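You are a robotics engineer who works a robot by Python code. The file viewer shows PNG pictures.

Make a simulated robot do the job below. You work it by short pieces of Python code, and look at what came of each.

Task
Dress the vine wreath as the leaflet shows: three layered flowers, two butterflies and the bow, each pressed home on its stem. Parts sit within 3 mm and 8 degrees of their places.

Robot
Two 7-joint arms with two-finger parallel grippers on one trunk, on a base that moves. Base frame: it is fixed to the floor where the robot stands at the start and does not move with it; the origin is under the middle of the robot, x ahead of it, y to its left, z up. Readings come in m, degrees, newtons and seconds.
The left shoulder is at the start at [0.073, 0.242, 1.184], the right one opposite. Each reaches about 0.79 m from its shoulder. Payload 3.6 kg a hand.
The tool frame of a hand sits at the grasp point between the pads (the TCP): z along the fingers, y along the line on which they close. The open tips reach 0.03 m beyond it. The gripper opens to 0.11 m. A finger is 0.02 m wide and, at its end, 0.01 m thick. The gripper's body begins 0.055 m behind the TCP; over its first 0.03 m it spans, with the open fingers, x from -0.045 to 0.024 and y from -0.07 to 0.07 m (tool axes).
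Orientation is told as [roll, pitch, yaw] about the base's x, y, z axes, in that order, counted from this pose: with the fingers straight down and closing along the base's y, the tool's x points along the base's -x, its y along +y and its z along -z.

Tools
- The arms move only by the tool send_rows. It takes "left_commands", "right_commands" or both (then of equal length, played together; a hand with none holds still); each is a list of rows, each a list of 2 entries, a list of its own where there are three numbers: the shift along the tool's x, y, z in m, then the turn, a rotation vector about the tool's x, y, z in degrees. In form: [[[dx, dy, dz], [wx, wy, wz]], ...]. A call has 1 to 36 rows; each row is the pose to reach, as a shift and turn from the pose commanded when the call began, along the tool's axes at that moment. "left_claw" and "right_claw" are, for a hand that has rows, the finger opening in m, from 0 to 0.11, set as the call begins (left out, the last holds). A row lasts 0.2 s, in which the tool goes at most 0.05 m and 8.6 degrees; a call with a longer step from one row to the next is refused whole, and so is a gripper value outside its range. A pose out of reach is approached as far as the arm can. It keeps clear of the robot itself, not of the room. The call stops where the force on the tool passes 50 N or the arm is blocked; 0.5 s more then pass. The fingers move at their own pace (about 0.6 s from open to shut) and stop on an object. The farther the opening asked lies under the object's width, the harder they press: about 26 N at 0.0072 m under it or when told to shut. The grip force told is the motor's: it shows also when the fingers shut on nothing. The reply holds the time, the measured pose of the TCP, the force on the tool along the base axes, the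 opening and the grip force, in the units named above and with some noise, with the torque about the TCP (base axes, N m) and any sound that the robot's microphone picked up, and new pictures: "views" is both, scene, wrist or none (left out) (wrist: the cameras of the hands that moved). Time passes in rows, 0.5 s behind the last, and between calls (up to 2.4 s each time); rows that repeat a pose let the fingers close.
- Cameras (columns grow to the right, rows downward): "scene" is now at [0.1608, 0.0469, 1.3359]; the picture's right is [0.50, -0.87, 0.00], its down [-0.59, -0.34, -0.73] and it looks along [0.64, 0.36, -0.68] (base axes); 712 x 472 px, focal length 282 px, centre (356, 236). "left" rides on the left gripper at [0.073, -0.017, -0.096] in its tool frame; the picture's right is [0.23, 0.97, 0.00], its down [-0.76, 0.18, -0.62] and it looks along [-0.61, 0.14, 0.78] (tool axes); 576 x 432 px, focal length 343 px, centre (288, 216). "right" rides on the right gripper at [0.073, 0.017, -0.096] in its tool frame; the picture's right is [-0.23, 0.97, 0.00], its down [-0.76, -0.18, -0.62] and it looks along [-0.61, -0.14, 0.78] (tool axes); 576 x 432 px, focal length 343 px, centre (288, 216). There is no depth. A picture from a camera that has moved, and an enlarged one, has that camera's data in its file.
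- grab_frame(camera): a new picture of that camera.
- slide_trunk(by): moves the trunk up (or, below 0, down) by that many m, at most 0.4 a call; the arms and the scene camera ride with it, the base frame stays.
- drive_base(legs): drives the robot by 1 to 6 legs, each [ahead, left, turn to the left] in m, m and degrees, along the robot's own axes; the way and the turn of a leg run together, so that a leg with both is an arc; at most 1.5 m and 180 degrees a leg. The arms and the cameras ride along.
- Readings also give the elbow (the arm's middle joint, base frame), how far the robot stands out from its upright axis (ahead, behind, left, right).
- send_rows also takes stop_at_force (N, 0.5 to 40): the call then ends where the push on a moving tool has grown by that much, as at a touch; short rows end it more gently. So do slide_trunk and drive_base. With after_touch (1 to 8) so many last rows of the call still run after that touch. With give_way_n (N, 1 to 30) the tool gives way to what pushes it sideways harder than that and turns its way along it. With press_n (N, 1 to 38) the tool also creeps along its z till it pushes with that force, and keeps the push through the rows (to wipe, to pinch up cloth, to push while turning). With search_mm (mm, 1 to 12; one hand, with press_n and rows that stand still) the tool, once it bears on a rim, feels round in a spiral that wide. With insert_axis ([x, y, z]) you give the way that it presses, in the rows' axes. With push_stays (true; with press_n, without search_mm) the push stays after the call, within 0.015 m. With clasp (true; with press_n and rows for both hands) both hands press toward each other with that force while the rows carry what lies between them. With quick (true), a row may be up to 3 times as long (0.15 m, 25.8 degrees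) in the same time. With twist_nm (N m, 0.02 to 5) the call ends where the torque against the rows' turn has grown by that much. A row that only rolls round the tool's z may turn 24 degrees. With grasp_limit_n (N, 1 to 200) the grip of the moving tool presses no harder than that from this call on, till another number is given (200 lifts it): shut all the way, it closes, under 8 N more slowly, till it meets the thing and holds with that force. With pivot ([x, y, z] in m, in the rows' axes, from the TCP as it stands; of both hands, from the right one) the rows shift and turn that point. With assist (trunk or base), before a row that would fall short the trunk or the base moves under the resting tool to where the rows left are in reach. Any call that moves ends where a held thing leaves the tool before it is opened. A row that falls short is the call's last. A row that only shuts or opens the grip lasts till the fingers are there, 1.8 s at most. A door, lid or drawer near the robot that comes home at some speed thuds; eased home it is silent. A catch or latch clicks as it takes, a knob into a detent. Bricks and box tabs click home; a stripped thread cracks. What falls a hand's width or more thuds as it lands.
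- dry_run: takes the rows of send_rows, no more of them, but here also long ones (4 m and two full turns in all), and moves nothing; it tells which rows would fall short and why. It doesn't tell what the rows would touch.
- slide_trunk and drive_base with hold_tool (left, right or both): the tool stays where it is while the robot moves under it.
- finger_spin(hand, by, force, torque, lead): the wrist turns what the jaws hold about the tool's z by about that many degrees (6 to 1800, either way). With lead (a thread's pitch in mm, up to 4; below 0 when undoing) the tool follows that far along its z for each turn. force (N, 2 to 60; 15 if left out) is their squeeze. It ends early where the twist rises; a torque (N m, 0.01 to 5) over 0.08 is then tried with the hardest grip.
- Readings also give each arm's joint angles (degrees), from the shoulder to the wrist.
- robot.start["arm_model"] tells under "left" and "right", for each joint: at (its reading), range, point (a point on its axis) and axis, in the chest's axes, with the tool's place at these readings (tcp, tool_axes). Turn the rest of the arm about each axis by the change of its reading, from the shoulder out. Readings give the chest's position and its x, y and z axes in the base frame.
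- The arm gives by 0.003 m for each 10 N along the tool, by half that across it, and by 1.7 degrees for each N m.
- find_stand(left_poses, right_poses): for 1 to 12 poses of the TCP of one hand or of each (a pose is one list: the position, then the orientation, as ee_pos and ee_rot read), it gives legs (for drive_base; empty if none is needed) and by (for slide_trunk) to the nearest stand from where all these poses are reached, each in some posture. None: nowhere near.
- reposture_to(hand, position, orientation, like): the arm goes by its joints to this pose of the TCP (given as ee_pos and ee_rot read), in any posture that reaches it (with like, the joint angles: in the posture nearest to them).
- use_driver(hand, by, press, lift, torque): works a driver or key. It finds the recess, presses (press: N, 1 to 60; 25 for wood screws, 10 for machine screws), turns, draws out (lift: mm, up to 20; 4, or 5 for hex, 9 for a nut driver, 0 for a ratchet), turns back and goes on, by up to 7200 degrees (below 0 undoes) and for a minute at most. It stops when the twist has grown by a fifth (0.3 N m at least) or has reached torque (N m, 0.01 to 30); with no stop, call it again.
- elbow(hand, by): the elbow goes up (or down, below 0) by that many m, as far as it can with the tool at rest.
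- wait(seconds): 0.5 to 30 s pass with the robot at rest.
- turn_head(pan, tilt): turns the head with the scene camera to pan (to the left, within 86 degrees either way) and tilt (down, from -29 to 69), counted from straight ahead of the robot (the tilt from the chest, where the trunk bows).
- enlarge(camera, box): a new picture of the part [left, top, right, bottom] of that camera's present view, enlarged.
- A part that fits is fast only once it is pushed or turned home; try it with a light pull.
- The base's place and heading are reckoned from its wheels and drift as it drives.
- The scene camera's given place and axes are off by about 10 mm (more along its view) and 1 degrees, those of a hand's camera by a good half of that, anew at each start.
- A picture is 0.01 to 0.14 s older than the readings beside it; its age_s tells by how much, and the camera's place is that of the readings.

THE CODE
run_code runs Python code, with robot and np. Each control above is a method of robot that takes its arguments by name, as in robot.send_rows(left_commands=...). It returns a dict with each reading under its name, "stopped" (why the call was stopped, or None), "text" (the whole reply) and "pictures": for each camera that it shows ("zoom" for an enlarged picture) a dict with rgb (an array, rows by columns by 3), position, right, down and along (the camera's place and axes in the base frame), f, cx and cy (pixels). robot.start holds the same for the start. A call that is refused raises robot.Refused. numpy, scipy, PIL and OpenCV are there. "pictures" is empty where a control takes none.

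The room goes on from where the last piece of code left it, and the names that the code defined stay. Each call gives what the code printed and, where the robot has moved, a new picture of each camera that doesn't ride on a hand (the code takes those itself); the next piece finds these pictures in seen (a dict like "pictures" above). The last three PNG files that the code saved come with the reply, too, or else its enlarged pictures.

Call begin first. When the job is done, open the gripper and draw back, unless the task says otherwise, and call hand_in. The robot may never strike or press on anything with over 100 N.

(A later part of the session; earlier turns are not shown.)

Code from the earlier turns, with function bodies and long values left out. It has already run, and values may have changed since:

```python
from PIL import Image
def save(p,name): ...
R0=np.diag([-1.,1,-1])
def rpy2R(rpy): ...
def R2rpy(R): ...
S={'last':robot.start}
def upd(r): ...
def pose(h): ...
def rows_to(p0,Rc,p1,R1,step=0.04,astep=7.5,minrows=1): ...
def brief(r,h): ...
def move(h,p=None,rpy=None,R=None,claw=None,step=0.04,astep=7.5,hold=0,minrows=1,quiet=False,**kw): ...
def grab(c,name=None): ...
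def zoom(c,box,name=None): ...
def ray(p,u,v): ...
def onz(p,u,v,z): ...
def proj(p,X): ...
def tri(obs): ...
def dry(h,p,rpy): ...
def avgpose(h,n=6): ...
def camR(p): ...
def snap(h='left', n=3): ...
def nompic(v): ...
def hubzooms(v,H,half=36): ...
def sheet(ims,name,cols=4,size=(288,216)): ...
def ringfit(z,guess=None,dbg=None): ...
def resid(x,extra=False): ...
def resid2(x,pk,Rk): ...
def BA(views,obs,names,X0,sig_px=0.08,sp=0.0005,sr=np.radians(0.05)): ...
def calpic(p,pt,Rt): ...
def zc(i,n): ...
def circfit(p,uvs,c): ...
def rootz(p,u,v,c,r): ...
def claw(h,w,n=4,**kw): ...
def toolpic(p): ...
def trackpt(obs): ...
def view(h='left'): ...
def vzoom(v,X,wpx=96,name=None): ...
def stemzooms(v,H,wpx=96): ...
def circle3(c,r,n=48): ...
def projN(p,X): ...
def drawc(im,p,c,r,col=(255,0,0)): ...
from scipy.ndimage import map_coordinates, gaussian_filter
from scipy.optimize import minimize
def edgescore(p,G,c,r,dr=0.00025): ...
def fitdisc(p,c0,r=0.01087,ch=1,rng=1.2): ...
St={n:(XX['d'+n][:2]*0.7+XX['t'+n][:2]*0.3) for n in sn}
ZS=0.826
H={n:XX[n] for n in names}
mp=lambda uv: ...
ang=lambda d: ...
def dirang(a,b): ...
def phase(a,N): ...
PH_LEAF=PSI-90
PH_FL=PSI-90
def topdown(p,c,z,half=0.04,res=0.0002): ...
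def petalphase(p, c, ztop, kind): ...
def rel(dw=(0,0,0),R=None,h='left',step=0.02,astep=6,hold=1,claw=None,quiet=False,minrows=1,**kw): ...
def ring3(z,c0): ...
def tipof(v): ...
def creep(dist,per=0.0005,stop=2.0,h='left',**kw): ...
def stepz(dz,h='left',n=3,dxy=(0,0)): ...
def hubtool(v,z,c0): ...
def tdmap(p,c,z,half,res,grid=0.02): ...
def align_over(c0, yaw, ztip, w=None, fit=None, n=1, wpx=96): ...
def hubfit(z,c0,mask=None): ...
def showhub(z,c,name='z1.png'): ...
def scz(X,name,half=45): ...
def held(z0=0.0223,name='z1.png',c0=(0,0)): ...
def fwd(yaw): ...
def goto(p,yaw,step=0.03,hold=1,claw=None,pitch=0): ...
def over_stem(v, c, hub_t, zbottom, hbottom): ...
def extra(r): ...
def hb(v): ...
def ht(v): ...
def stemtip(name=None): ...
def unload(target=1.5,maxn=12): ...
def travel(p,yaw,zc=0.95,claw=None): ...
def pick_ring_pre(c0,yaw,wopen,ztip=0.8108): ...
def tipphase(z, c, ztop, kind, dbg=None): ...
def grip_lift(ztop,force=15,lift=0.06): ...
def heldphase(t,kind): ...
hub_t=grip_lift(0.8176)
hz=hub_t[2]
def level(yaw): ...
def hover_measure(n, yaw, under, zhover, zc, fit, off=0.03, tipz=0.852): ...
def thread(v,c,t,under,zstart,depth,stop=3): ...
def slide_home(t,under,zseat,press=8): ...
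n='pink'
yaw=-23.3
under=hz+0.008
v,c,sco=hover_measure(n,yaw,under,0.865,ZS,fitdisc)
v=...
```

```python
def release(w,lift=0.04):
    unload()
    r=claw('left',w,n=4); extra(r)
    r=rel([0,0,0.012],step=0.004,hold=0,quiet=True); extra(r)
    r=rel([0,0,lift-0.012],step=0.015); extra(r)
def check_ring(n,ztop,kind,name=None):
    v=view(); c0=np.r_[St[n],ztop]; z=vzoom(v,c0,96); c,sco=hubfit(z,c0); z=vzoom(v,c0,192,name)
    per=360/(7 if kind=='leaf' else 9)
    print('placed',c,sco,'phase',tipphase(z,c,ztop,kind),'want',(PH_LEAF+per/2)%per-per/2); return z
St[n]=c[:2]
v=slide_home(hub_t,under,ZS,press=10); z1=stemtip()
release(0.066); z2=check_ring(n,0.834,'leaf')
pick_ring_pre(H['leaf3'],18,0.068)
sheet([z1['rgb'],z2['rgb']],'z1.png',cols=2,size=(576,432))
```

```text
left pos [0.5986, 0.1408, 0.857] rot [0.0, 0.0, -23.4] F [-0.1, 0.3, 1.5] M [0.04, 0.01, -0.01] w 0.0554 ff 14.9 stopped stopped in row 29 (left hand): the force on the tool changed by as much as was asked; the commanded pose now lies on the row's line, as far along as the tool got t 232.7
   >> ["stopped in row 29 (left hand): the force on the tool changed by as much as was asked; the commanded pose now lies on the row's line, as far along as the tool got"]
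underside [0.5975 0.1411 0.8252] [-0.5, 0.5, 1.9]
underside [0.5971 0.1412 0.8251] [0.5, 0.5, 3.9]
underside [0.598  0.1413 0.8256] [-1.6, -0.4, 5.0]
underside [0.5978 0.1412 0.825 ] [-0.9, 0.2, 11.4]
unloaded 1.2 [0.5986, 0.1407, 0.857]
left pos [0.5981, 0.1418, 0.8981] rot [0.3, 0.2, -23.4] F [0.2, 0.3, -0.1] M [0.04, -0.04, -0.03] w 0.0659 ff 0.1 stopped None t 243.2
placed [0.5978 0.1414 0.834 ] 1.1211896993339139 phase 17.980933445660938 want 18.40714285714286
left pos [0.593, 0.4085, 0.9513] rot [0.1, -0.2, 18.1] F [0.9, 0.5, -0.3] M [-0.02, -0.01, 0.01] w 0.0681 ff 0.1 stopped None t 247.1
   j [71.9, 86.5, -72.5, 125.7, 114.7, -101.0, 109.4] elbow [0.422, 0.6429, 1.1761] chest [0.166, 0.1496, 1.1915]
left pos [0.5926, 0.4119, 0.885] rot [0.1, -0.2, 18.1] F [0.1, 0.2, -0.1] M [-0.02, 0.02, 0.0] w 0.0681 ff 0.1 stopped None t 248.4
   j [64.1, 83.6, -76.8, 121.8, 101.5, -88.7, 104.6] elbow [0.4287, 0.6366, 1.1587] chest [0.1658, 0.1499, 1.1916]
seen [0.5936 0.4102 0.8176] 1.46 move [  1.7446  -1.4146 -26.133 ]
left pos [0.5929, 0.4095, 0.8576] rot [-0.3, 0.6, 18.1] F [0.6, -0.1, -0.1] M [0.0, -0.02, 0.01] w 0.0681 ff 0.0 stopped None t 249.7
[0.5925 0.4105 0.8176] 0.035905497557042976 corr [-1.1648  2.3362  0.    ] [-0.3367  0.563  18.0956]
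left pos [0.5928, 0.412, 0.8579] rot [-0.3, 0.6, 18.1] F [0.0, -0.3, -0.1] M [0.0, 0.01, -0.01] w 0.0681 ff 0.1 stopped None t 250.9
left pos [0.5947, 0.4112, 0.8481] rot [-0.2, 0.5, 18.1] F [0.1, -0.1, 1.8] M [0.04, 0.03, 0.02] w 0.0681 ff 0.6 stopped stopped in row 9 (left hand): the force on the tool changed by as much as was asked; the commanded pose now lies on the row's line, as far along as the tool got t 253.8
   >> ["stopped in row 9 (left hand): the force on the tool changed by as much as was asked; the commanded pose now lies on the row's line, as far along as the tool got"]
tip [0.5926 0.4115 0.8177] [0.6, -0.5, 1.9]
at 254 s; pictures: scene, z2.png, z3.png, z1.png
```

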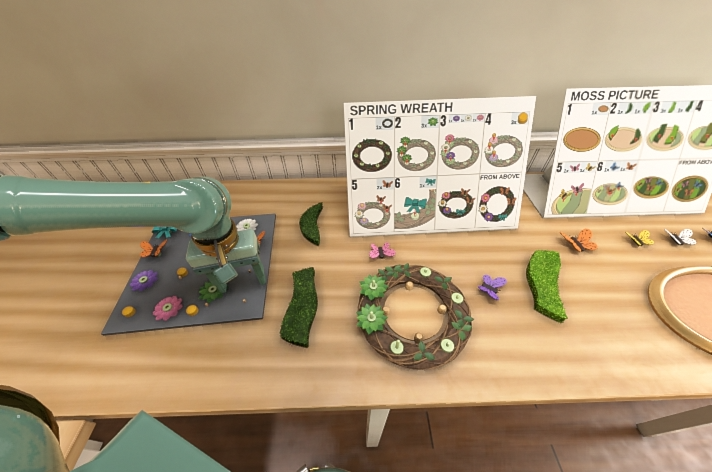

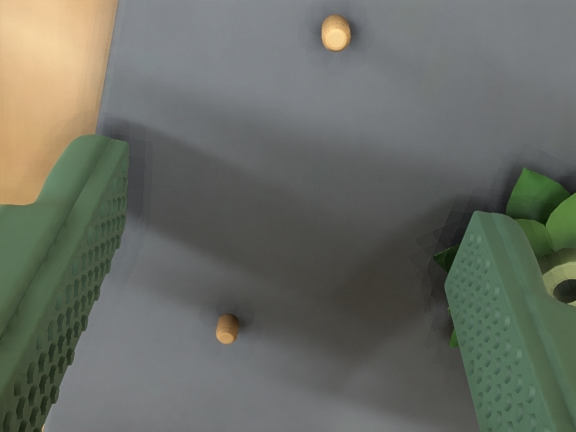

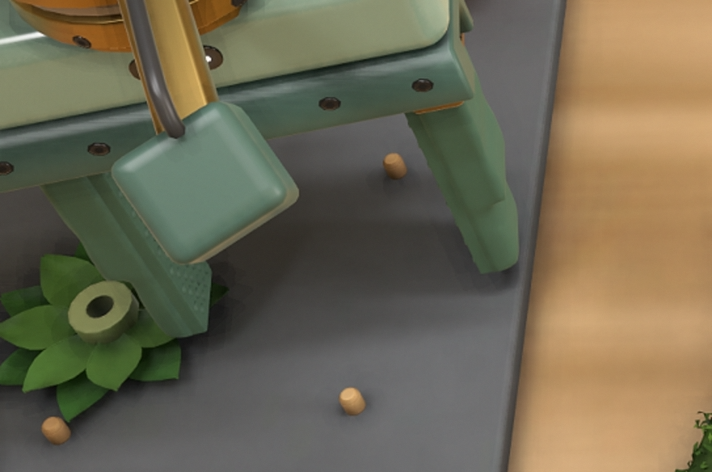

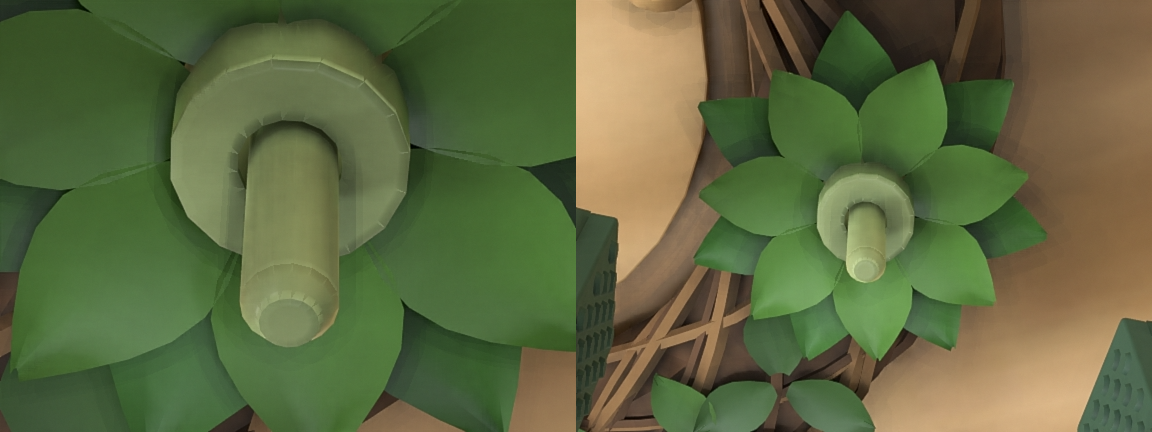

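```python
r=rel([0,0,0.012],step=0.003,hold=0); extra(r)
r=goto([0.57,0.47,0.95],0,claw=0.11); extra(r)
v=view(); save(v['pic'],'z1.png')
Image.fromarray(tdmap(v['cal'],np.array([0.64,0.52,0]),0.814,0.18,0.00036)).save('z2.png')
r=upd(robot.wait(seconds=2)); extra(r); v2=view(); print(np.abs(v2['pic']['rgb'].astype(int)-v['pic']['rgb']).mean(),(np.abs(v2['pic']['rgb'].astype(int)-v['pic']['rgb']).max(2)>60).sum())
```

```text
left pos [0.5922, 0.4111, 0.8608] rot [-0.3, 0.5, 18.1] F [0.4, 0.0, 0.2] M [0.0, 0.04, 0.01] w 0.0681 ff 0.0 stopped None t 255.6
left pos [0.5716, 0.4701, 0.9492] rot [0.2, -0.2, -0.3] F [0.0, 0.9, -0.3] M [0.02, 0.02, -0.02] w 0.1098 ff 0.0 stopped None t 257.0
   j [65.4, 99.1, -70.8, 127.3, 112.7, -91.3, 77.2] elbow [0.3687, 0.6676, 1.2095] chest [0.1659, 0.15, 1.1915]
2.555130904921125 0
at 260 s; pictures: scene, z1.png, z2.png
```

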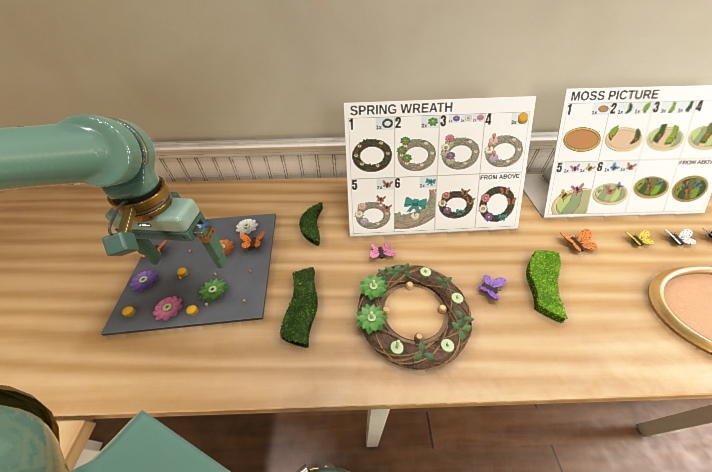

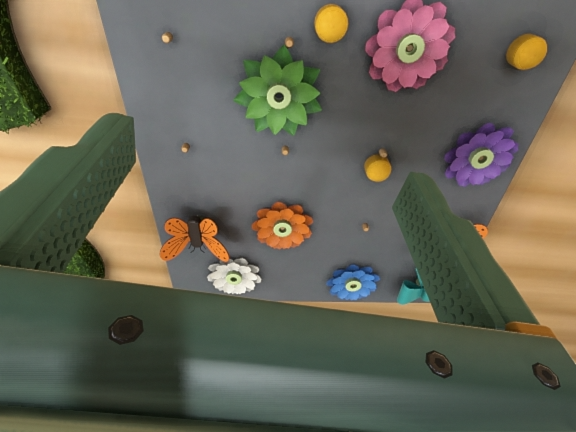

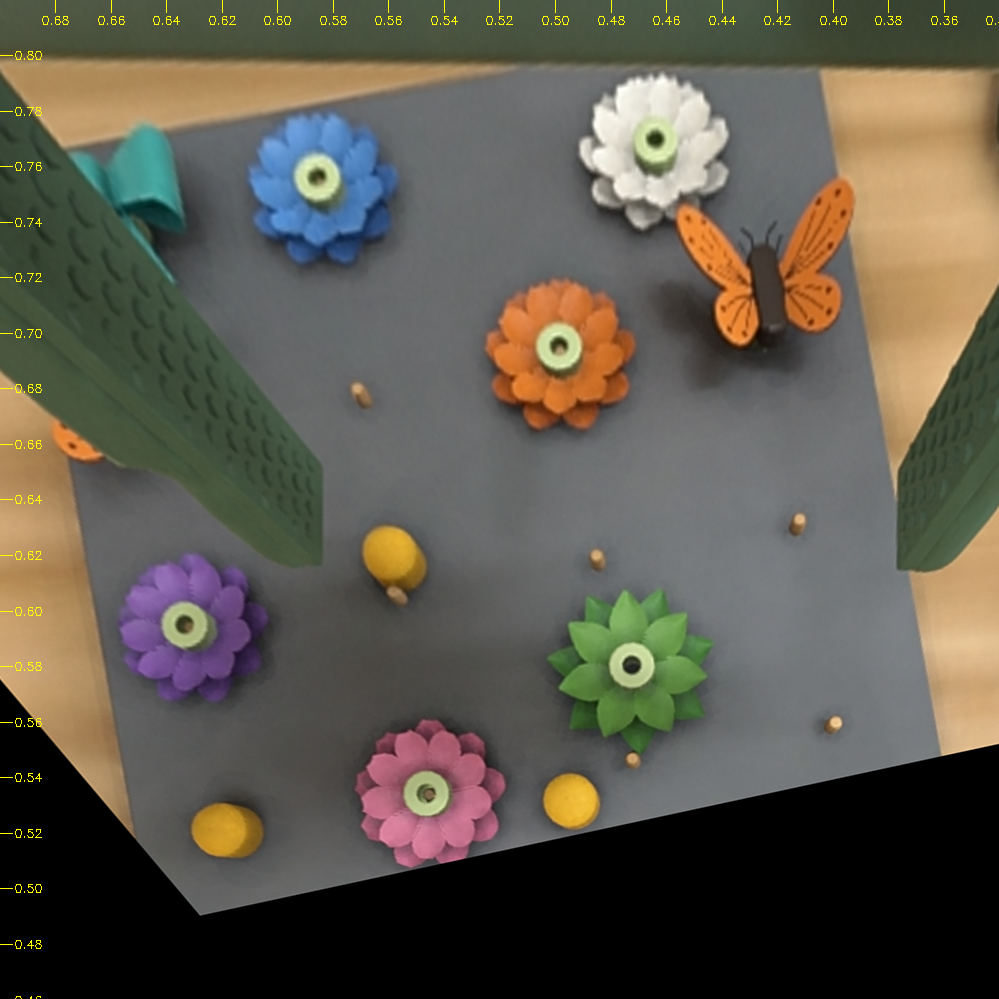

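```python
c0=np.array([0.579,0.4725,0.8176]); z=vzoom(v2,c0,96); c,sco=hubfit(z,c0); print(c,sco); H['leaf3']=c
z=vzoom(v2,c,144); ph=tipphase(z,c,0.8176,'leaf'); print(ph,petalphase(z,c,0.8176,'leaf'))
def pick_ring_pre(c0,yaw,wopen,ztip=0.8108):
    travel(np.r_[c0[:2],0.885],yaw,claw=wopen)
    for zt in (0.830,None):
        v=view(); z=vzoom(v,c0,96); c,sco=hubfit(z,c0); showhub(z,c); print('seen',c,sco,R2rpy(v['Rm']))
        if sco<1.1: save(v['pic'],'z2.png'); print('NOT SEEN - stop'); return None
        if zt is not None: rel(np.r_[c[:2],zt+0.03]-v['pm'],R=rpy2R([0,0,yaw]),hold=2)
    d=c-tipof(v); d[2]=0; print('corr',d*1e3)
    if np.linalg.norm(d)>0.0004: rel(d,hold=1)
    v2=view(); dz=(tipof(v)[2]+tipof(v2)[2])/2-ztip
    r=creep(dz,per=dz/12,stop=3); extra(r)
    v=view(); print('tip',tipof(v),S['last']['left_contact_force']); vzoom(v,c0,288,'z2.png'); scz(c0,'z3.png')
    return c
rot=(18.41-ph+25.71)%51.43-25.71; print('rot needed',rot)
gy=float(np.clip(5-rot,-5,25)); print(gy)
pick_ring_pre(H['leaf3'],gy,0.068)
```

```text
[0.5794 0.4724 0.8176] 1.4709588870581851
-22.689658610281853 -20.684783612597652
rot needed -10.330341389718157
15.330341389718157
left pos [0.5786, 0.4718, 0.9508] rot [0.0, 0.3, 15.3] F [0.4, 0.8, 0.4] M [-0.04, 0.0, 0.0] w 0.081 ff 0.0 stopped None t 261.2
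   j [64.1, 98.3, -68.9, 125.2, 114.0, -91.9, 91.5] elbow [0.3724, 0.6658, 1.2105] chest [0.1658, 0.1499, 1.1916]
left pos [0.5796, 0.4734, 0.8841] rot [-0.2, -0.1, 15.4] F [0.1, -0.4, 0.5] M [0.01, 0.02, 0.04] w 0.068 ff 0.1 stopped None t 262.7
   j [58.2, 94.2, -75.3, 121.6, 100.9, -79.2, 88.6] elbow [0.3904, 0.6589, 1.1893] chest [0.1657, 0.1499, 1.1916]
seen [0.5788 0.4735 0.8176] 1.4770186427446277 [-0.1692 -0.0948 15.3835]
left pos [0.5791, 0.4733, 0.859] rot [-0.2, -0.1, 15.4] F [0.3, -0.7, 0.2] M [-0.01, 0.01, 0.02] w 0.068 ff 0.1 stopped None t 264.1
seen [0.5788 0.4731 0.8176] 1.4763942548622793 [-0.1895 -0.0667 15.3748]
corr [ 0.3276 -0.293   0.    ]
left pos [0.5789, 0.4736, 0.8592] rot [-0.2, -0.1, 15.4] F [0.5, -0.3, 0.5] M [0.0, -0.02, -0.01] w 0.068 ff 0.0 stopped None t 265.1
left pos [0.5788, 0.4732, 0.8407] rot [-0.2, -0.1, 15.4] F [0.0, -1.1, -1.0] M [-0.03, 0.01, 0.02] w 0.068 ff 0.1 stopped None t 268.5
tip [0.5782 0.4737 0.8111] [0.4, -0.1, -0.2]
at 269 s; pictures: scene, z1.png, z2.png, z3.png
```

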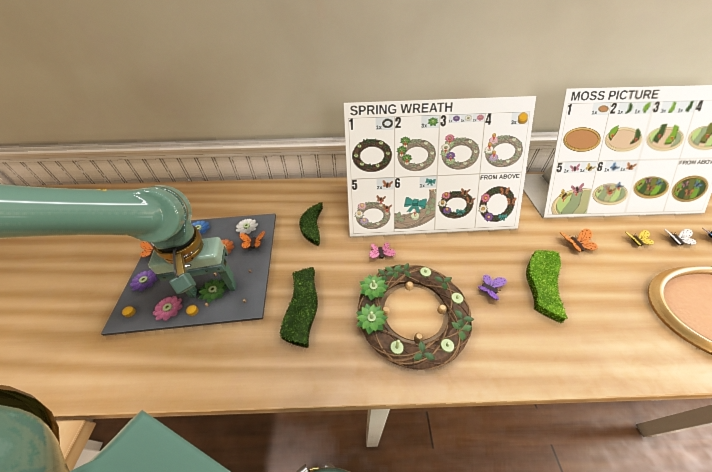

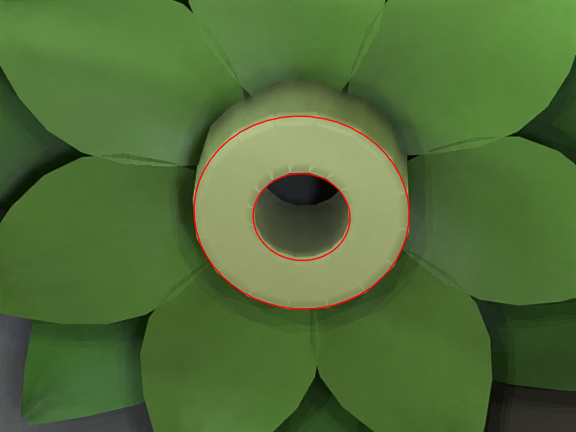

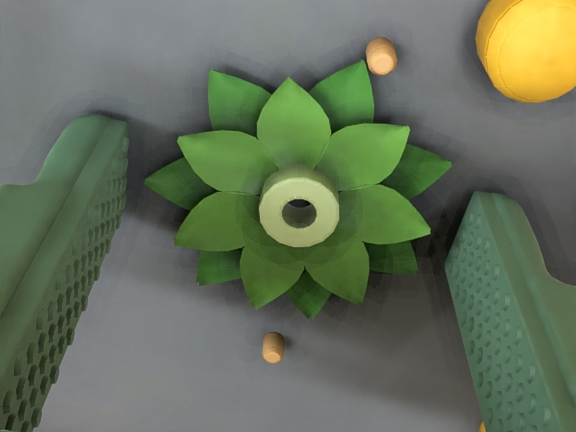

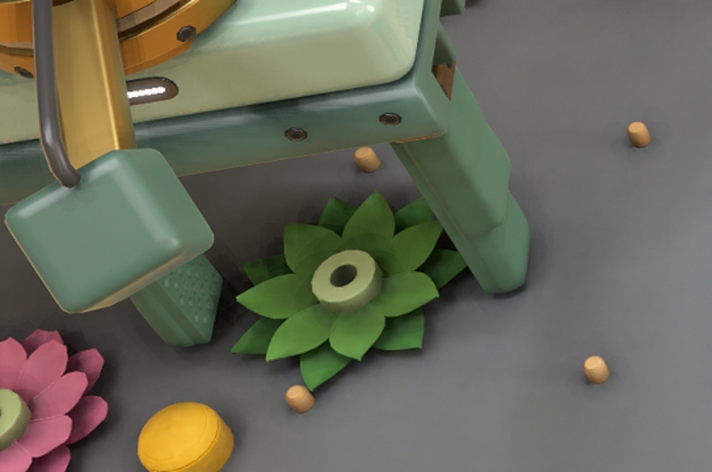

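```python
hub_t=grip_lift(0.8176); hz=hub_t[2]; under=hz+0.008
ph=heldphase(hub_t,'leaf'); print(ph)
yaw=(18.41-ph[0]-5+25.71)%51.43-25.71+5; print('yaw',yaw)
n='purple'
print(dry('left',np.r_[St[n],0.857],[0,0,yaw]))
if 0.052<S['last']['left_grip_width']<0.058 and -3<yaw<12:
    v,c,sco=hover_measure(n,yaw,under,0.865,ZS,fitdisc)
    print(held(hz,None,hub_t[:2]))
    if sco>0.75:
        r,v=thread(v,c,hub_t,under,0.855,0.010); print(r['left_joint angles'])
        held(hz,'z2.png',hub_t[:2])
```

```text
left pos [0.5786, 0.4728, 0.8408] rot [-0.2, -0.1, 15.4] F [0.3, 0.9, 1.6] M [0.0, 0.01, -0.02] w 0.0549 ff 14.9 stopped None t 272.7
in tool [ 1.1602 -0.0342 23.3451] 1.4768800458342408
left pos [0.5793, 0.4717, 0.9117] rot [-0.2, -0.1, 15.3] F [0.0, 0.3, 0.3] M [0.02, -0.02, 0.0] w 0.0549 ff 15.3 stopped None t 276.2
held [ 1.1972 -0.0455 23.3451] 1.3896165363019486
(np.float64(17.72424464111659), np.float64(14.81868741929445))
yaw 0.6857553588834087
every row is in reach
left pos [0.5109, 0.0962, 0.9494] rot [0.1, 0.0, 0.5] F [0.6, 0.5, 0.3] M [0.01, -0.02, 0.02] w 0.0549 ff 15.7 stopped None t 280.3
   j [82.2, 26.7, -81.9, 116.6, 118.3, -119.9, 150.3] elbow [0.5763, 0.3747, 1.1134] chest [0.1688, 0.1503, 1.19]
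left pos [0.5128, 0.0971, 0.8949] rot [0.2, -0.1, 0.5] F [0.6, -0.5, 0.1] M [0.03, 0.01, 0.03] w 0.0549 ff 14.7 stopped None t 281.5
   j [73.2, 26.7, -81.9, 113.6, 107.7, -117.7, 145.1] elbow [0.56, 0.3829, 1.0687] chest [0.1676, 0.1487, 1.1901]
stem seen [0.4811 0.0959 0.826 ] 0.9631944528888325 map [0.4824 0.0968] pose [0.5138 0.0964 0.8969] [-0.1915  0.3086  1.0834]
(array([ 0.0012, -0.    ,  0.0233]), np.float64(1.328251495412269))
move [-31.3219  -0.3409 -10.5632]
left pos [0.4818, 0.0971, 0.8859] rot [-0.1, 0.2, 1.1] F [0.8, 0.1, 0.5] M [-0.02, 0.01, 0.04] w 0.0549 ff 15.0 stopped None t 284.6
left pos [0.481, 0.0975, 0.8751] rot [-0.1, 0.3, 1.1] F [0.0, 0.0, 0.3] M [0.01, -0.04, 0.03] w 0.0549 ff 15.1 stopped None t 288.8
underside [0.4802 0.098  0.8444] [0.5, 0.1, 1.1]
[70.0, 25.5, -84.2, 116.7, 103.6, -116.8, 149.6]
at 289 s; pictures: scene, z1.png, z2.png
```

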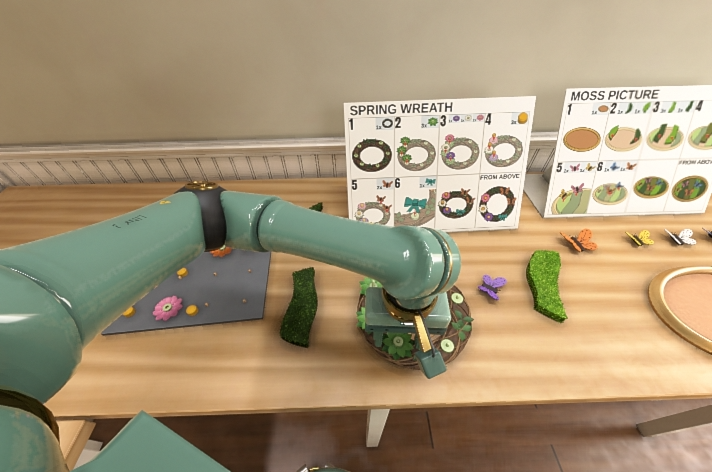

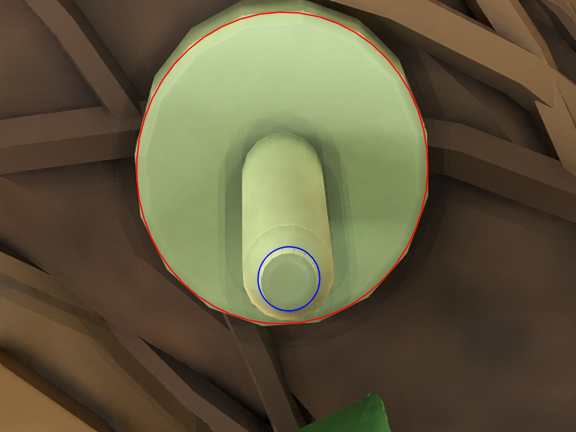

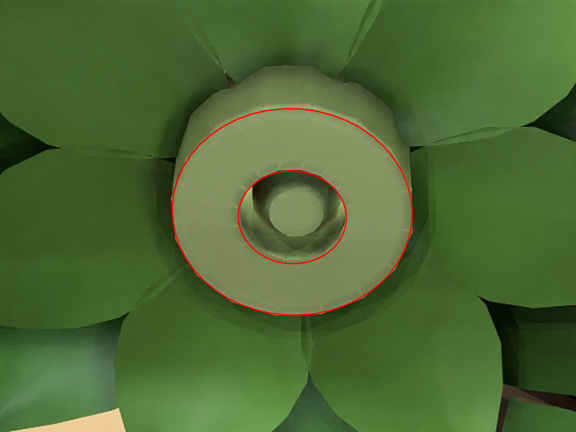

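```python
St[n]=(c[:2]+St[n])/2
v=slide_home(hub_t,under,ZS,press=10); z1=stemtip()
release(0.066); z2=check_ring(n,0.834,'leaf')
goto([0.47,0.11,0.95],0,claw=0.11); v=view(); 
pic=v['pic']['rgb']
pick_ring_pre(H['purple'],10,0.062)
sheet([z1['rgb'],z2['rgb'],pic],'z1.png',cols=3,size=(576,432))
```

```text
left pos [0.4812, 0.097, 0.8582] rot [0.0, 0.2, 1.1] F [-0.1, 1.0, 1.5] M [-0.01, 0.01, -0.02] w 0.0549 ff 15.5 stopped stopped in row 29 (left hand): the force on the tool changed by as much as was asked; the commanded pose now lies on the row's line, as far along as the tool got t 296.1
   >> ["stopped in row 29 (left hand): the force on the tool changed by as much as was asked; the commanded pose now lies on the row's line, as far along as the tool got"]
underside [0.4802 0.0971 0.8269] [-0.2, -0.8, 0.8]
underside [0.4803 0.0974 0.8269] [0.0, -0.7, 3.3]
underside [0.4806 0.0964 0.8265] [1.9, 3.1, 7.5]
underside [0.4806 0.0964 0.8265] [-0.6, 2.1, 9.3]
unloaded 1.9 [0.4812, 0.0974, 0.8582]
left pos [0.4815, 0.0972, 0.8996] rot [0.0, 0.2, 1.1] F [-0.1, 0.4, -0.6] M [0.0, -0.03, 0.0] w 0.0662 ff 0.1 stopped None t 306.2
placed [0.4806 0.0965 0.834 ] 1.1368940712974054 phase 15.76560445719199 want 18.40714285714286
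left pos [0.4707, 0.1107, 0.9483] rot [-0.2, 0.3, 0.2] F [-1.0, 0.0, -0.9] M [0.0, 0.01, -0.02] w 0.1098 ff 0.0 stopped None t 307.6
   j [81.8, 27.3, -84.1, 124.7, 117.4, -119.0, 157.0] elbow [0.5725, 0.3787, 1.109] chest [0.1674, 0.1508, 1.1923]
left pos [0.5943, 0.6321, 0.9484] rot [-0.4, -0.1, 9.8] F [-0.2, 0.0, -0.4] M [-0.04, -0.04, -0.02] w 0.0625 ff 0.1 stopped None t 312.4
   j [66.1, 109.2, -77.2, 103.1, 120.4, -83.1, 48.4] elbow [0.3224, 0.6732, 1.235] chest [0.168, 0.149, 1.1893]
left pos [0.5912, 0.6319, 0.8834] rot [0.2, 0.0, 10.0] F [-0.4, 0.2, -0.3] M [-0.04, -0.01, 0.0] w 0.0625 ff 0.1 stopped None t 313.7
   j [66.1, 104.7, -87.4, 100.7, 112.3, -71.0, 45.9] elbow [0.3417, 0.6735, 1.2162] chest [0.1681, 0.148, 1.1903]
seen [0.5929 0.6312 0.8171] 1.4678970921235142 [ 0.201  -0.0523  9.9551]
left pos [0.5929, 0.6309, 0.8604] rot [0.2, 0.0, 9.9] F [0.3, 0.3, -0.1] M [0.0, -0.01, -0.02] w 0.0625 ff 0.1 stopped None t 315.0
seen [0.5926 0.6316 0.8171] 1.442481139721337 [ 0.1687 -0.0496  9.8841]
corr [-0.4395  0.8703  0.    ]
left pos [0.5932, 0.6319, 0.8618] rot [0.2, 0.0, 9.9] F [-0.7, -0.1, -0.1] M [0.0, -0.02, -0.01] w 0.0625 ff 0.1 stopped None t 316.3
left pos [0.5929, 0.6315, 0.8413] rot [0.2, -0.1, 9.9] F [-0.2, 0.5, 0.5] M [0.0, 0.0, 0.0] w 0.0625 ff 0.0 stopped None t 319.7
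tip [0.5931 0.6314 0.8114] [-0.3, -0.8, -0.1]
at 320 s; pictures: scene, z2.png, z3.png, z1.png
```

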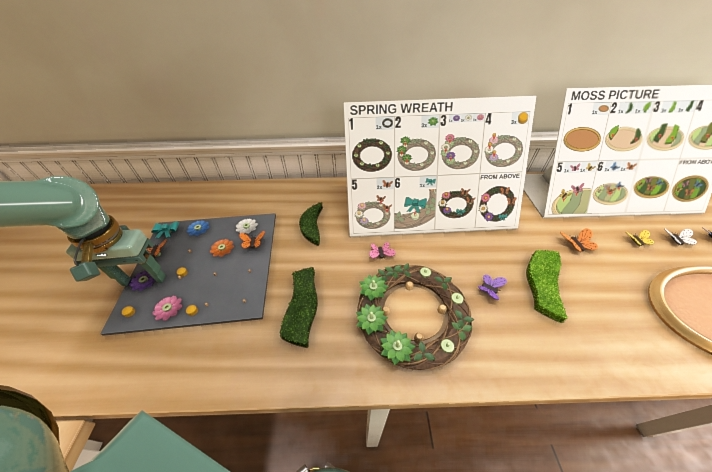

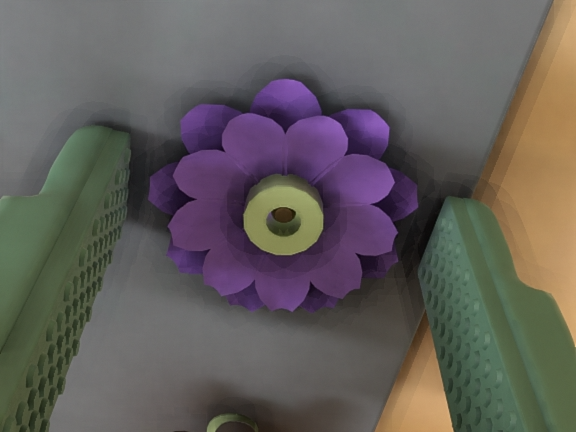

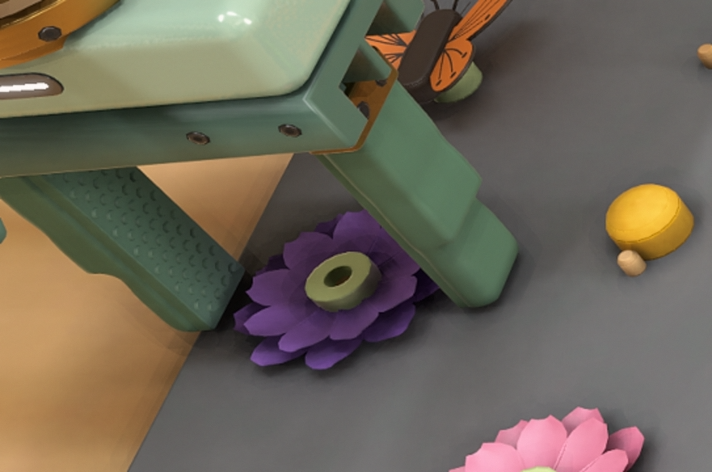

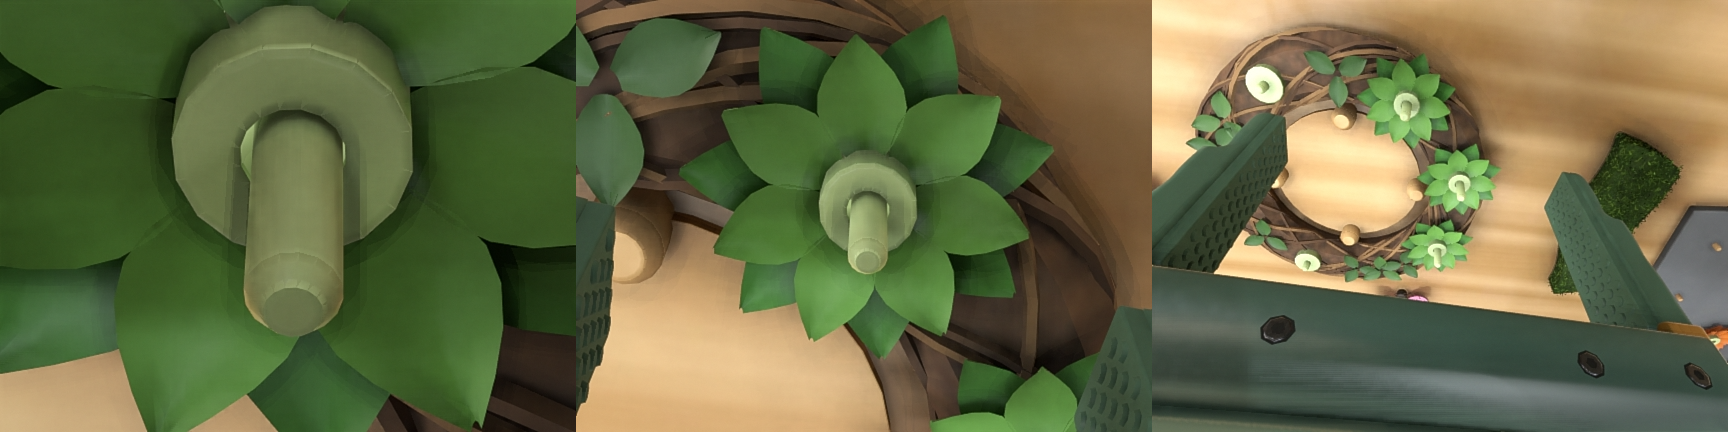

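```python
def stemfit(z,c0,tipz=0.8517):
    im=gaussian_filter(z['rgb'].astype(float),(1,1,0))
    o=np.array(z['position']); an=np.arctan2(o[1]-c0[1],o[0]-c0[0]); side=np.array([-np.sin(an),np.cos(an),0]); a=np.linspace(0,2*np.pi,90,endpoint=False); near=np.cos(a-an)
    def samp(Q):
        q=projN(z,Q)-0.5; return np.array([map_coordinates(im[...,k],[q[:,1],q[:,0]],order=1,mode='nearest') for k in range(3)]).T
    def es(c,r,dr=0.00015): return np.linalg.norm(samp(circle3(c,r-dr,90))-samp(circle3(c,r+dr,90)),axis=1)
    zs=np.linspace(max(c0[2]+0.002,tipz-0.012),tipz-0.003,15)
    def sc(x):
        c=np.r_[x[:2]/1e3,tipz]; s=np.mean(np.tanh(es(c,0.00172)/20))
        L=np.c_[np.full(15,c[0]),np.full(15,c[1]),zs]
        for sg in (1,-1): s+=0.5*np.mean(np.tanh(np.linalg.norm(samp(L+sg*side*0.0028)-samp(L+sg*side*0.00315),axis=1)/20))
        return -s
    best=None
    for d in [(i,j) for i in (-1.2,-0.6,0,0.6,1.2) for j in (-1.2,-0.6,0,0.6,1.2)]:
        x0=np.array(c0[:2])*1e3+d
        s=minimize(sc,x0,method='Nelder-Mead',options=dict(initial_simplex=x0+np.r_[np.zeros((1,2)),np.eye(2)*0.3],xatol=0.02,fatol=1e-3))
        if best is None or s.fun<best.fun: best=s
    return np.r_[best.x/1e3,c0[2]],-best.fun
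def hubstem(z,c0):
    c,s1=hubfit(z,c0); c2,s2=stemfit(z,c); print('  hub',c,round(s1,2),'stem',c2,round(s2,2))
    ok=s1>0.9 and s2>0.9 and np.linalg.norm(c2-c)<0.0013
    return c2,(1.0 if ok else 0.0)
hub_t=grip_lift(0.8176); hz=hub_t[2]; under=hz+0.008
ph=heldphase(hub_t,'fl'); print(ph)
yaw=(PH_FL-ph[1]-5+20)%40-20+5; print('yaw',yaw)
n='purple'
if 0.044<S['last']['left_grip_width']<0.056 and -3<yaw<12:
    v,c,sco=hover_measure(n,yaw,under,0.865,0.834,hubstem,off=0.025)
    print(held(hz,None,hub_t[:2]))
```

```text
left pos [0.5932, 0.6306, 0.8414] rot [0.2, 0.0, 10.0] F [-0.4, -0.1, 0.8] M [0.0, 0.01, 0.03] w 0.0551 ff 15.3 stopped None t 323.1
in tool [ 0.7331 -0.0462 23.3817] 1.442496098073404
left pos [0.5932, 0.6315, 0.9122] rot [0.2, 0.0, 9.9] F [-0.2, -0.2, -0.3] M [0.01, 0.02, 0.0] w 0.0551 ff 14.9 stopped None t 326.8
held [ 0.8039 -0.0668 23.3817] 1.3028848795961325
(np.float64(-9.644695956480462), np.float64(-10.258180497303918))
yaw 5.808180497303908
left pos [0.5079, 0.0979, 0.9511] rot [-0.1, -0.2, 5.8] F [0.7, -0.6, 0.3] M [0.0, 0.01, 0.0] w 0.0551 ff 15.1 stopped None t 332.0
   j [82.7, 27.1, -82.5, 117.9, 118.0, -119.2, 156.0] elbow [0.5756, 0.3768, 1.1128] chest [0.1683, 0.1482, 1.1908]
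left pos [0.5054, 0.0986, 0.8971] rot [0.0, -0.2, 5.8] F [0.3, 0.0, -0.1] M [-0.02, -0.03, 0.03] w 0.0551 ff 15.0 stopped None t 333.2
   j [73.6, 27.0, -82.8, 115.4, 107.4, -117.2, 151.8] elbow [0.5623, 0.3848, 1.0721] chest [0.1686, 0.1486, 1.1902]
  hub [0.4802 0.0975 0.834 ] 1.21 stem [0.4801 0.0977 0.834 ] 1.89
stem seen [0.4801 0.0977 0.834 ] 1.0 map [0.4818 0.0963] pose [0.5049 0.1003 0.8965] [-0.1513  0.2147  5.7745]
(array([ 0.0009, -0.0001,  0.0234]), np.float64(1.4068934079713535))
at 335 s; pictures: scene, z2.png, z1.png
```

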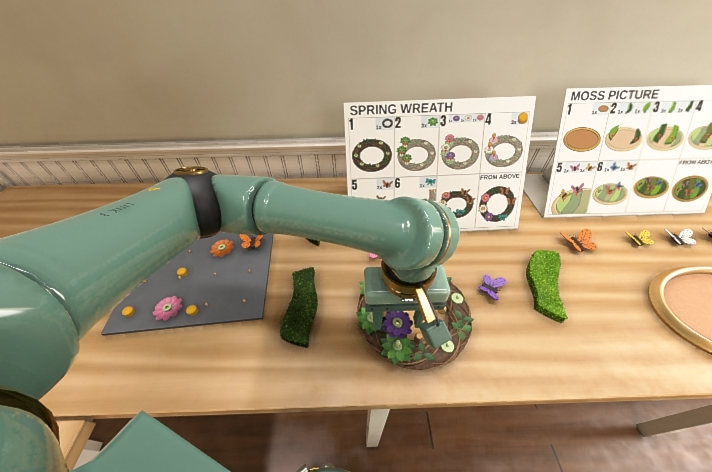

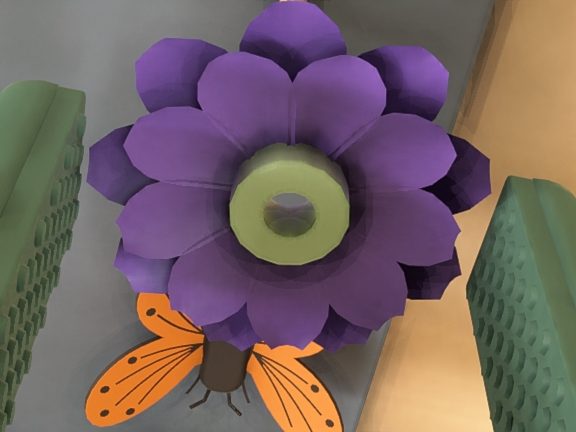

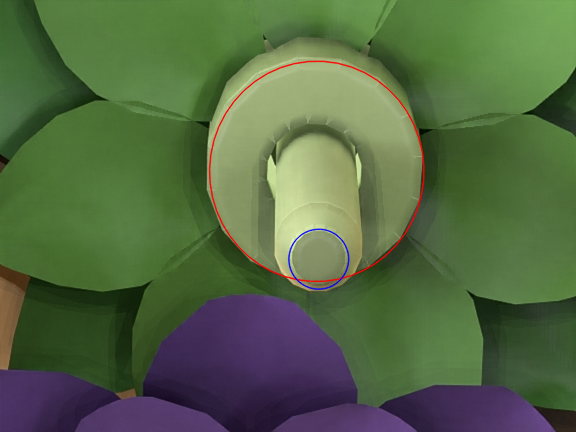

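```python
hub_t=held(hz,None,hub_t[:2])[0]
r,v=thread(v,c,hub_t,under,0.855,0.010)
held(hz,'z2.png',hub_t[:2])
if r['stopped'] is None:
    St[n]=(c[:2]+St[n])/2
    v=slide_home(hub_t,under,0.834,press=12); z1=stemtip()
    release(0.066); z2=check_ring(n,0.842,'fl')
    sheet([z1['rgb'],z2['rgb']],'z1.png',cols=2,size=(576,432))
print(dry('left',np.r_[H['white'][:2],0.84],[0,0,18]))
```

```text
move [-23.7609  -2.4164 -10.1425]
left pos [0.4831, 0.0958, 0.8864] rot [-0.2, 0.2, 5.8] F [-0.4, -0.9, -0.5] M [0.0, 0.01, -0.03] w 0.0551 ff 15.0 stopped None t 336.3
left pos [0.4799, 0.0951, 0.8761] rot [-0.2, 0.2, 5.8] F [-0.9, 0.1, 0.4] M [-0.01, 0.03, -0.02] w 0.0551 ff 15.4 stopped None t 340.7
underside [0.4794 0.0955 0.8448] [0.3, 0.5, -0.1]
left pos [0.4828, 0.0971, 0.8668] rot [-0.2, 0.1, 5.8] F [-0.4, 0.4, 1.7] M [0.01, -0.01, 0.0] w 0.0551 ff 15.3 stopped stopped in row 18 (left hand): the force on the tool changed by as much as was asked; the commanded pose now lies on the row's line, as far along as the tool got t 345.8
   >> ["stopped in row 18 (left hand): the force on the tool changed by as much as was asked; the commanded pose now lies on the row's line, as far along as the tool got"]
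underside [0.481  0.0964 0.8359] [-0.5, 0.1, 1.8]
underside [0.4807 0.0962 0.8358] [0.9, 0.8, 3.4]
underside [0.4808 0.0968 0.836 ] [-0.2, -0.2, 6.5]
underside [0.4813 0.0962 0.8348] [1.1, 1.8, 10.8]
unloaded 2.2 [0.4803, 0.0969, 0.8675]
left pos [0.482, 0.0968, 0.9069] rot [-0.1, 0.4, 5.8] F [-0.3, 0.3, -0.9] M [-0.04, 0.0, -0.01] w 0.066 ff 0.0 stopped None t 355.9
placed [0.481  0.0967 0.842 ] 1.3780457584842574 phase -3.797046296134532 want -4.450000000000003
every row is in reach
at 356 s; pictures: scene, z2.png, z1.png
```

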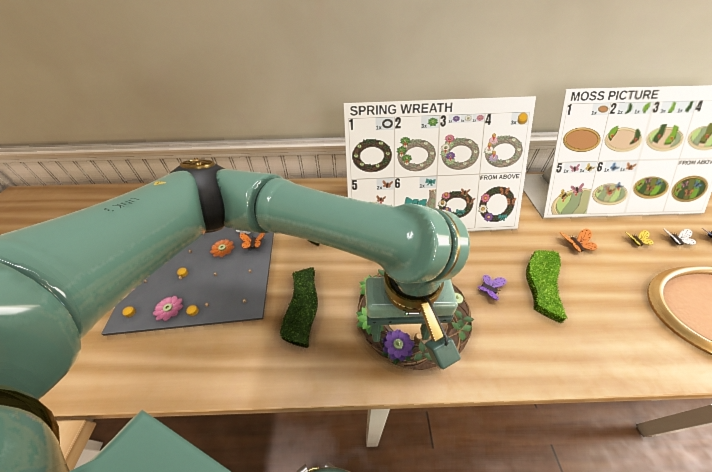

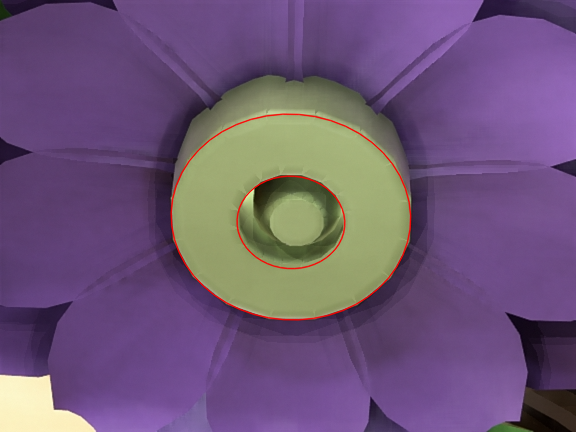

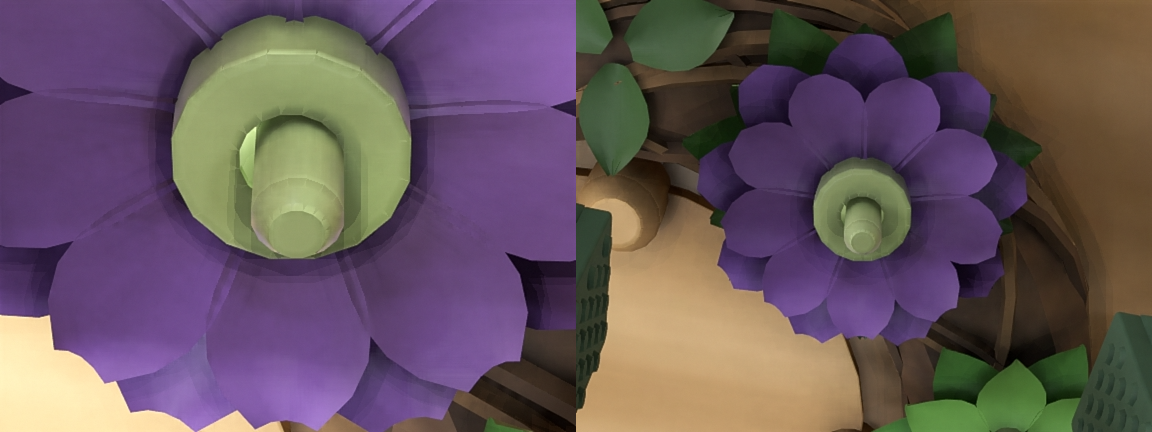

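```python
pick_ring_pre(H['white'],18,0.068)
```

```text
left pos [0.7644, 0.4647, 0.9517] rot [0.0, 0.0, 18.2] F [0.3, -0.5, -0.5] M [0.02, 0.0, -0.01] w 0.0679 ff 0.1 stopped None t 361.3
   j [72.0, 66.7, -61.5, 77.5, 116.0, -112.3, 83.5] elbow [0.497, 0.577, 1.1372] chest [0.1668, 0.1497, 1.1928]
left pos [0.7626, 0.4652, 0.8845] rot [0.1, -0.1, 17.9] F [0.3, 0.6, 0.1] M [0.0, -0.04, -0.01] w 0.0679 ff 0.0 stopped None t 362.6
   j [64.3, 64.1, -61.6, 73.9, 108.2, -100.8, 76.7] elbow [0.4993, 0.5718, 1.1145] chest [0.1669, 0.1498, 1.1928]
seen [0.7649 0.4651 0.8175] 1.281952857227676 [ 0.0785 -0.0562 17.9379]
left pos [0.7653, 0.464, 0.8599] rot [0.0, -0.1, 17.9] F [-0.3, 0.3, -0.3] M [-0.02, -0.02, 0.0] w 0.0679 ff 0.0 stopped None t 364.0
seen [0.7649 0.4648 0.8175] 1.2453606958134475 [ 0.0111 -0.0775 17.936 ]
corr [0.0578 0.4349 0.    ]
left pos [0.7656, 0.4659, 0.8594] rot [0.1, -0.1, 17.9] F [0.5, -0.7, 0.5] M [0.01, 0.01, -0.01] w 0.0679 ff 0.0 stopped None t 365.1
left pos [0.7646, 0.4649, 0.842] rot [0.1, -0.1, 17.9] F [0.7, -0.6, -0.4] M [0.01, 0.0, 0.02] w 0.0679 ff 0.0 stopped None t 368.6
tip [0.7651 0.4653 0.8115] [0.9, -0.2, 0.6]
at 369 s; pictures: scene, z1.png, z2.png, z3.png
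```

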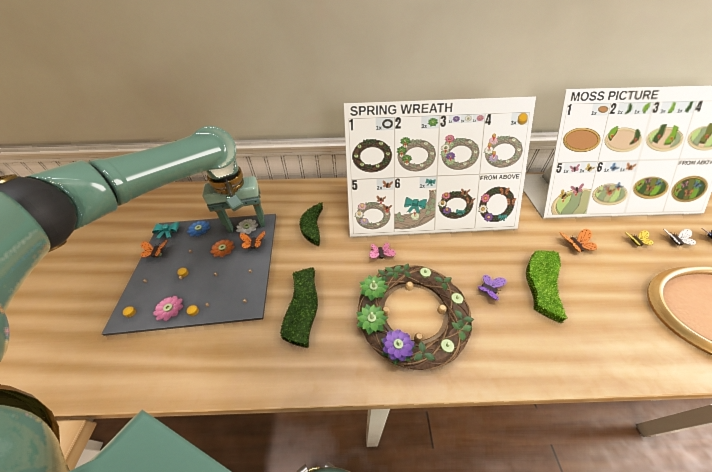

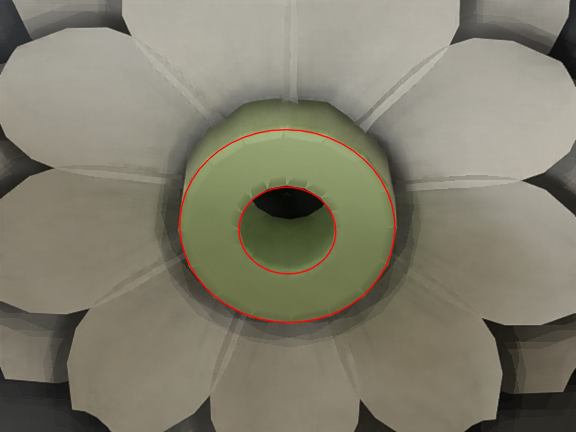

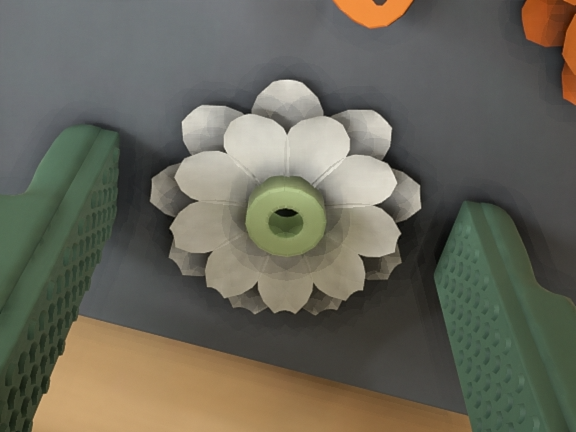

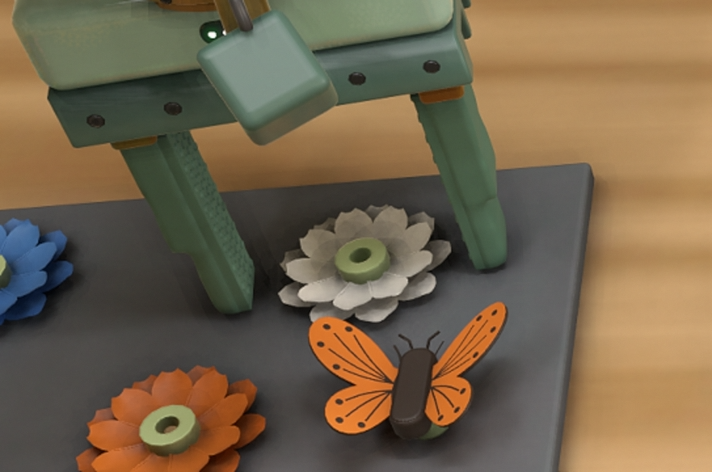

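```python
hub_t=grip_lift(0.8176); hz=hub_t[2]; under=hz+0.0085
ph=heldphase(hub_t,'white'); print(ph)
yaw=(PH_FL-ph[1]-5+20)%40-20+5; print('yaw',yaw)
n='white'
if 0.052<S['last']['left_grip_width']<0.058 and 0<yaw<12:
    v,c,sco=hover_measure(n,yaw,under,0.865,0.8345,hubstem,off=0.027)
    hub_t=held(hz,None,hub_t[:2])[0]; print(hub_t)
    if sco>0.5:
        r,v=thread(v,c,hub_t,under,0.855,0.010)
        held(hz,'z3.png',hub_t[:2])
```

```text
left pos [0.7641, 0.4646, 0.84] rot [0.0, 0.1, 18.2] F [-0.9, 0.7, 1.4] M [-0.04, 0.0, -0.01] w 0.0547 ff 14.9 stopped None t 372.2
in tool [ 0.7582 -0.059  23.002 ] 1.1910641230897707
left pos [0.7655, 0.4656, 0.9126] rot [0.1, 0.1, 18.0] F [0.2, 0.0, -0.3] M [0.02, -0.01, -0.01] w 0.0547 ff 14.8 stopped None t 376.1
held [ 0.7596 -0.0639 23.002 ] 1.2287523849580708
(np.float64(-9.830600665477427), np.float64(-9.256914643421558))
yaw 4.80691464342155
left pos [0.5578, 0.1453, 0.9512] rot [-0.4, -0.1, 4.6] F [-0.7, 0.4, -0.5] M [0.0, 0.0, 0.0] w 0.0547 ff 15.1 stopped None t 380.1
   j [79.7, 37.0, -77.5, 116.6, 117.9, -119.9, 143.2] elbow [0.5686, 0.4335, 1.1089] chest [0.1672, 0.1499, 1.1921]
left pos [0.5582, 0.1443, 0.896] rot [0.3, 0.0, 4.6] F [0.1, -0.6, -0.6] M [-0.02, -0.01, 0.0] w 0.0547 ff 15.0 stopped None t 381.2
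   j [72.1, 36.0, -78.6, 113.4, 107.5, -115.7, 138.3] elbow [0.5567, 0.4344, 1.0782] chest [0.1671, 0.1496, 1.1921]
  hub [0.5295 0.1429 0.8345] 1.27 stem [0.5297 0.1433 0.8345] 1.87
stem seen [0.5297 0.1433 0.8345] 1.0 map [0.5313 0.1426] pose [0.5582 0.1435 0.8964] [ 0.1005 -0.0163  4.6727]
[ 0.0008 -0.0001  0.023 ]
move [-27.8057  -0.0505  -9.8774]
left pos [0.5295, 0.1447, 0.8861] rot [0.1, 0.1, 4.7] F [0.2, 0.6, -0.3] M [-0.03, -0.01, 0.01] w 0.0547 ff 15.8 stopped None t 382.9
left pos [0.5291, 0.1449, 0.8767] rot [0.1, 0.0, 4.7] F [0.4, 1.3, 0.8] M [0.01, 0.03, -0.03] w 0.0547 ff 15.2 stopped None t 387.3
underside [0.5285 0.1446 0.8456] [0.3, 0.6, 0.7]
at 388 s; pictures: scene, z2.png, z1.png, z3.png
```

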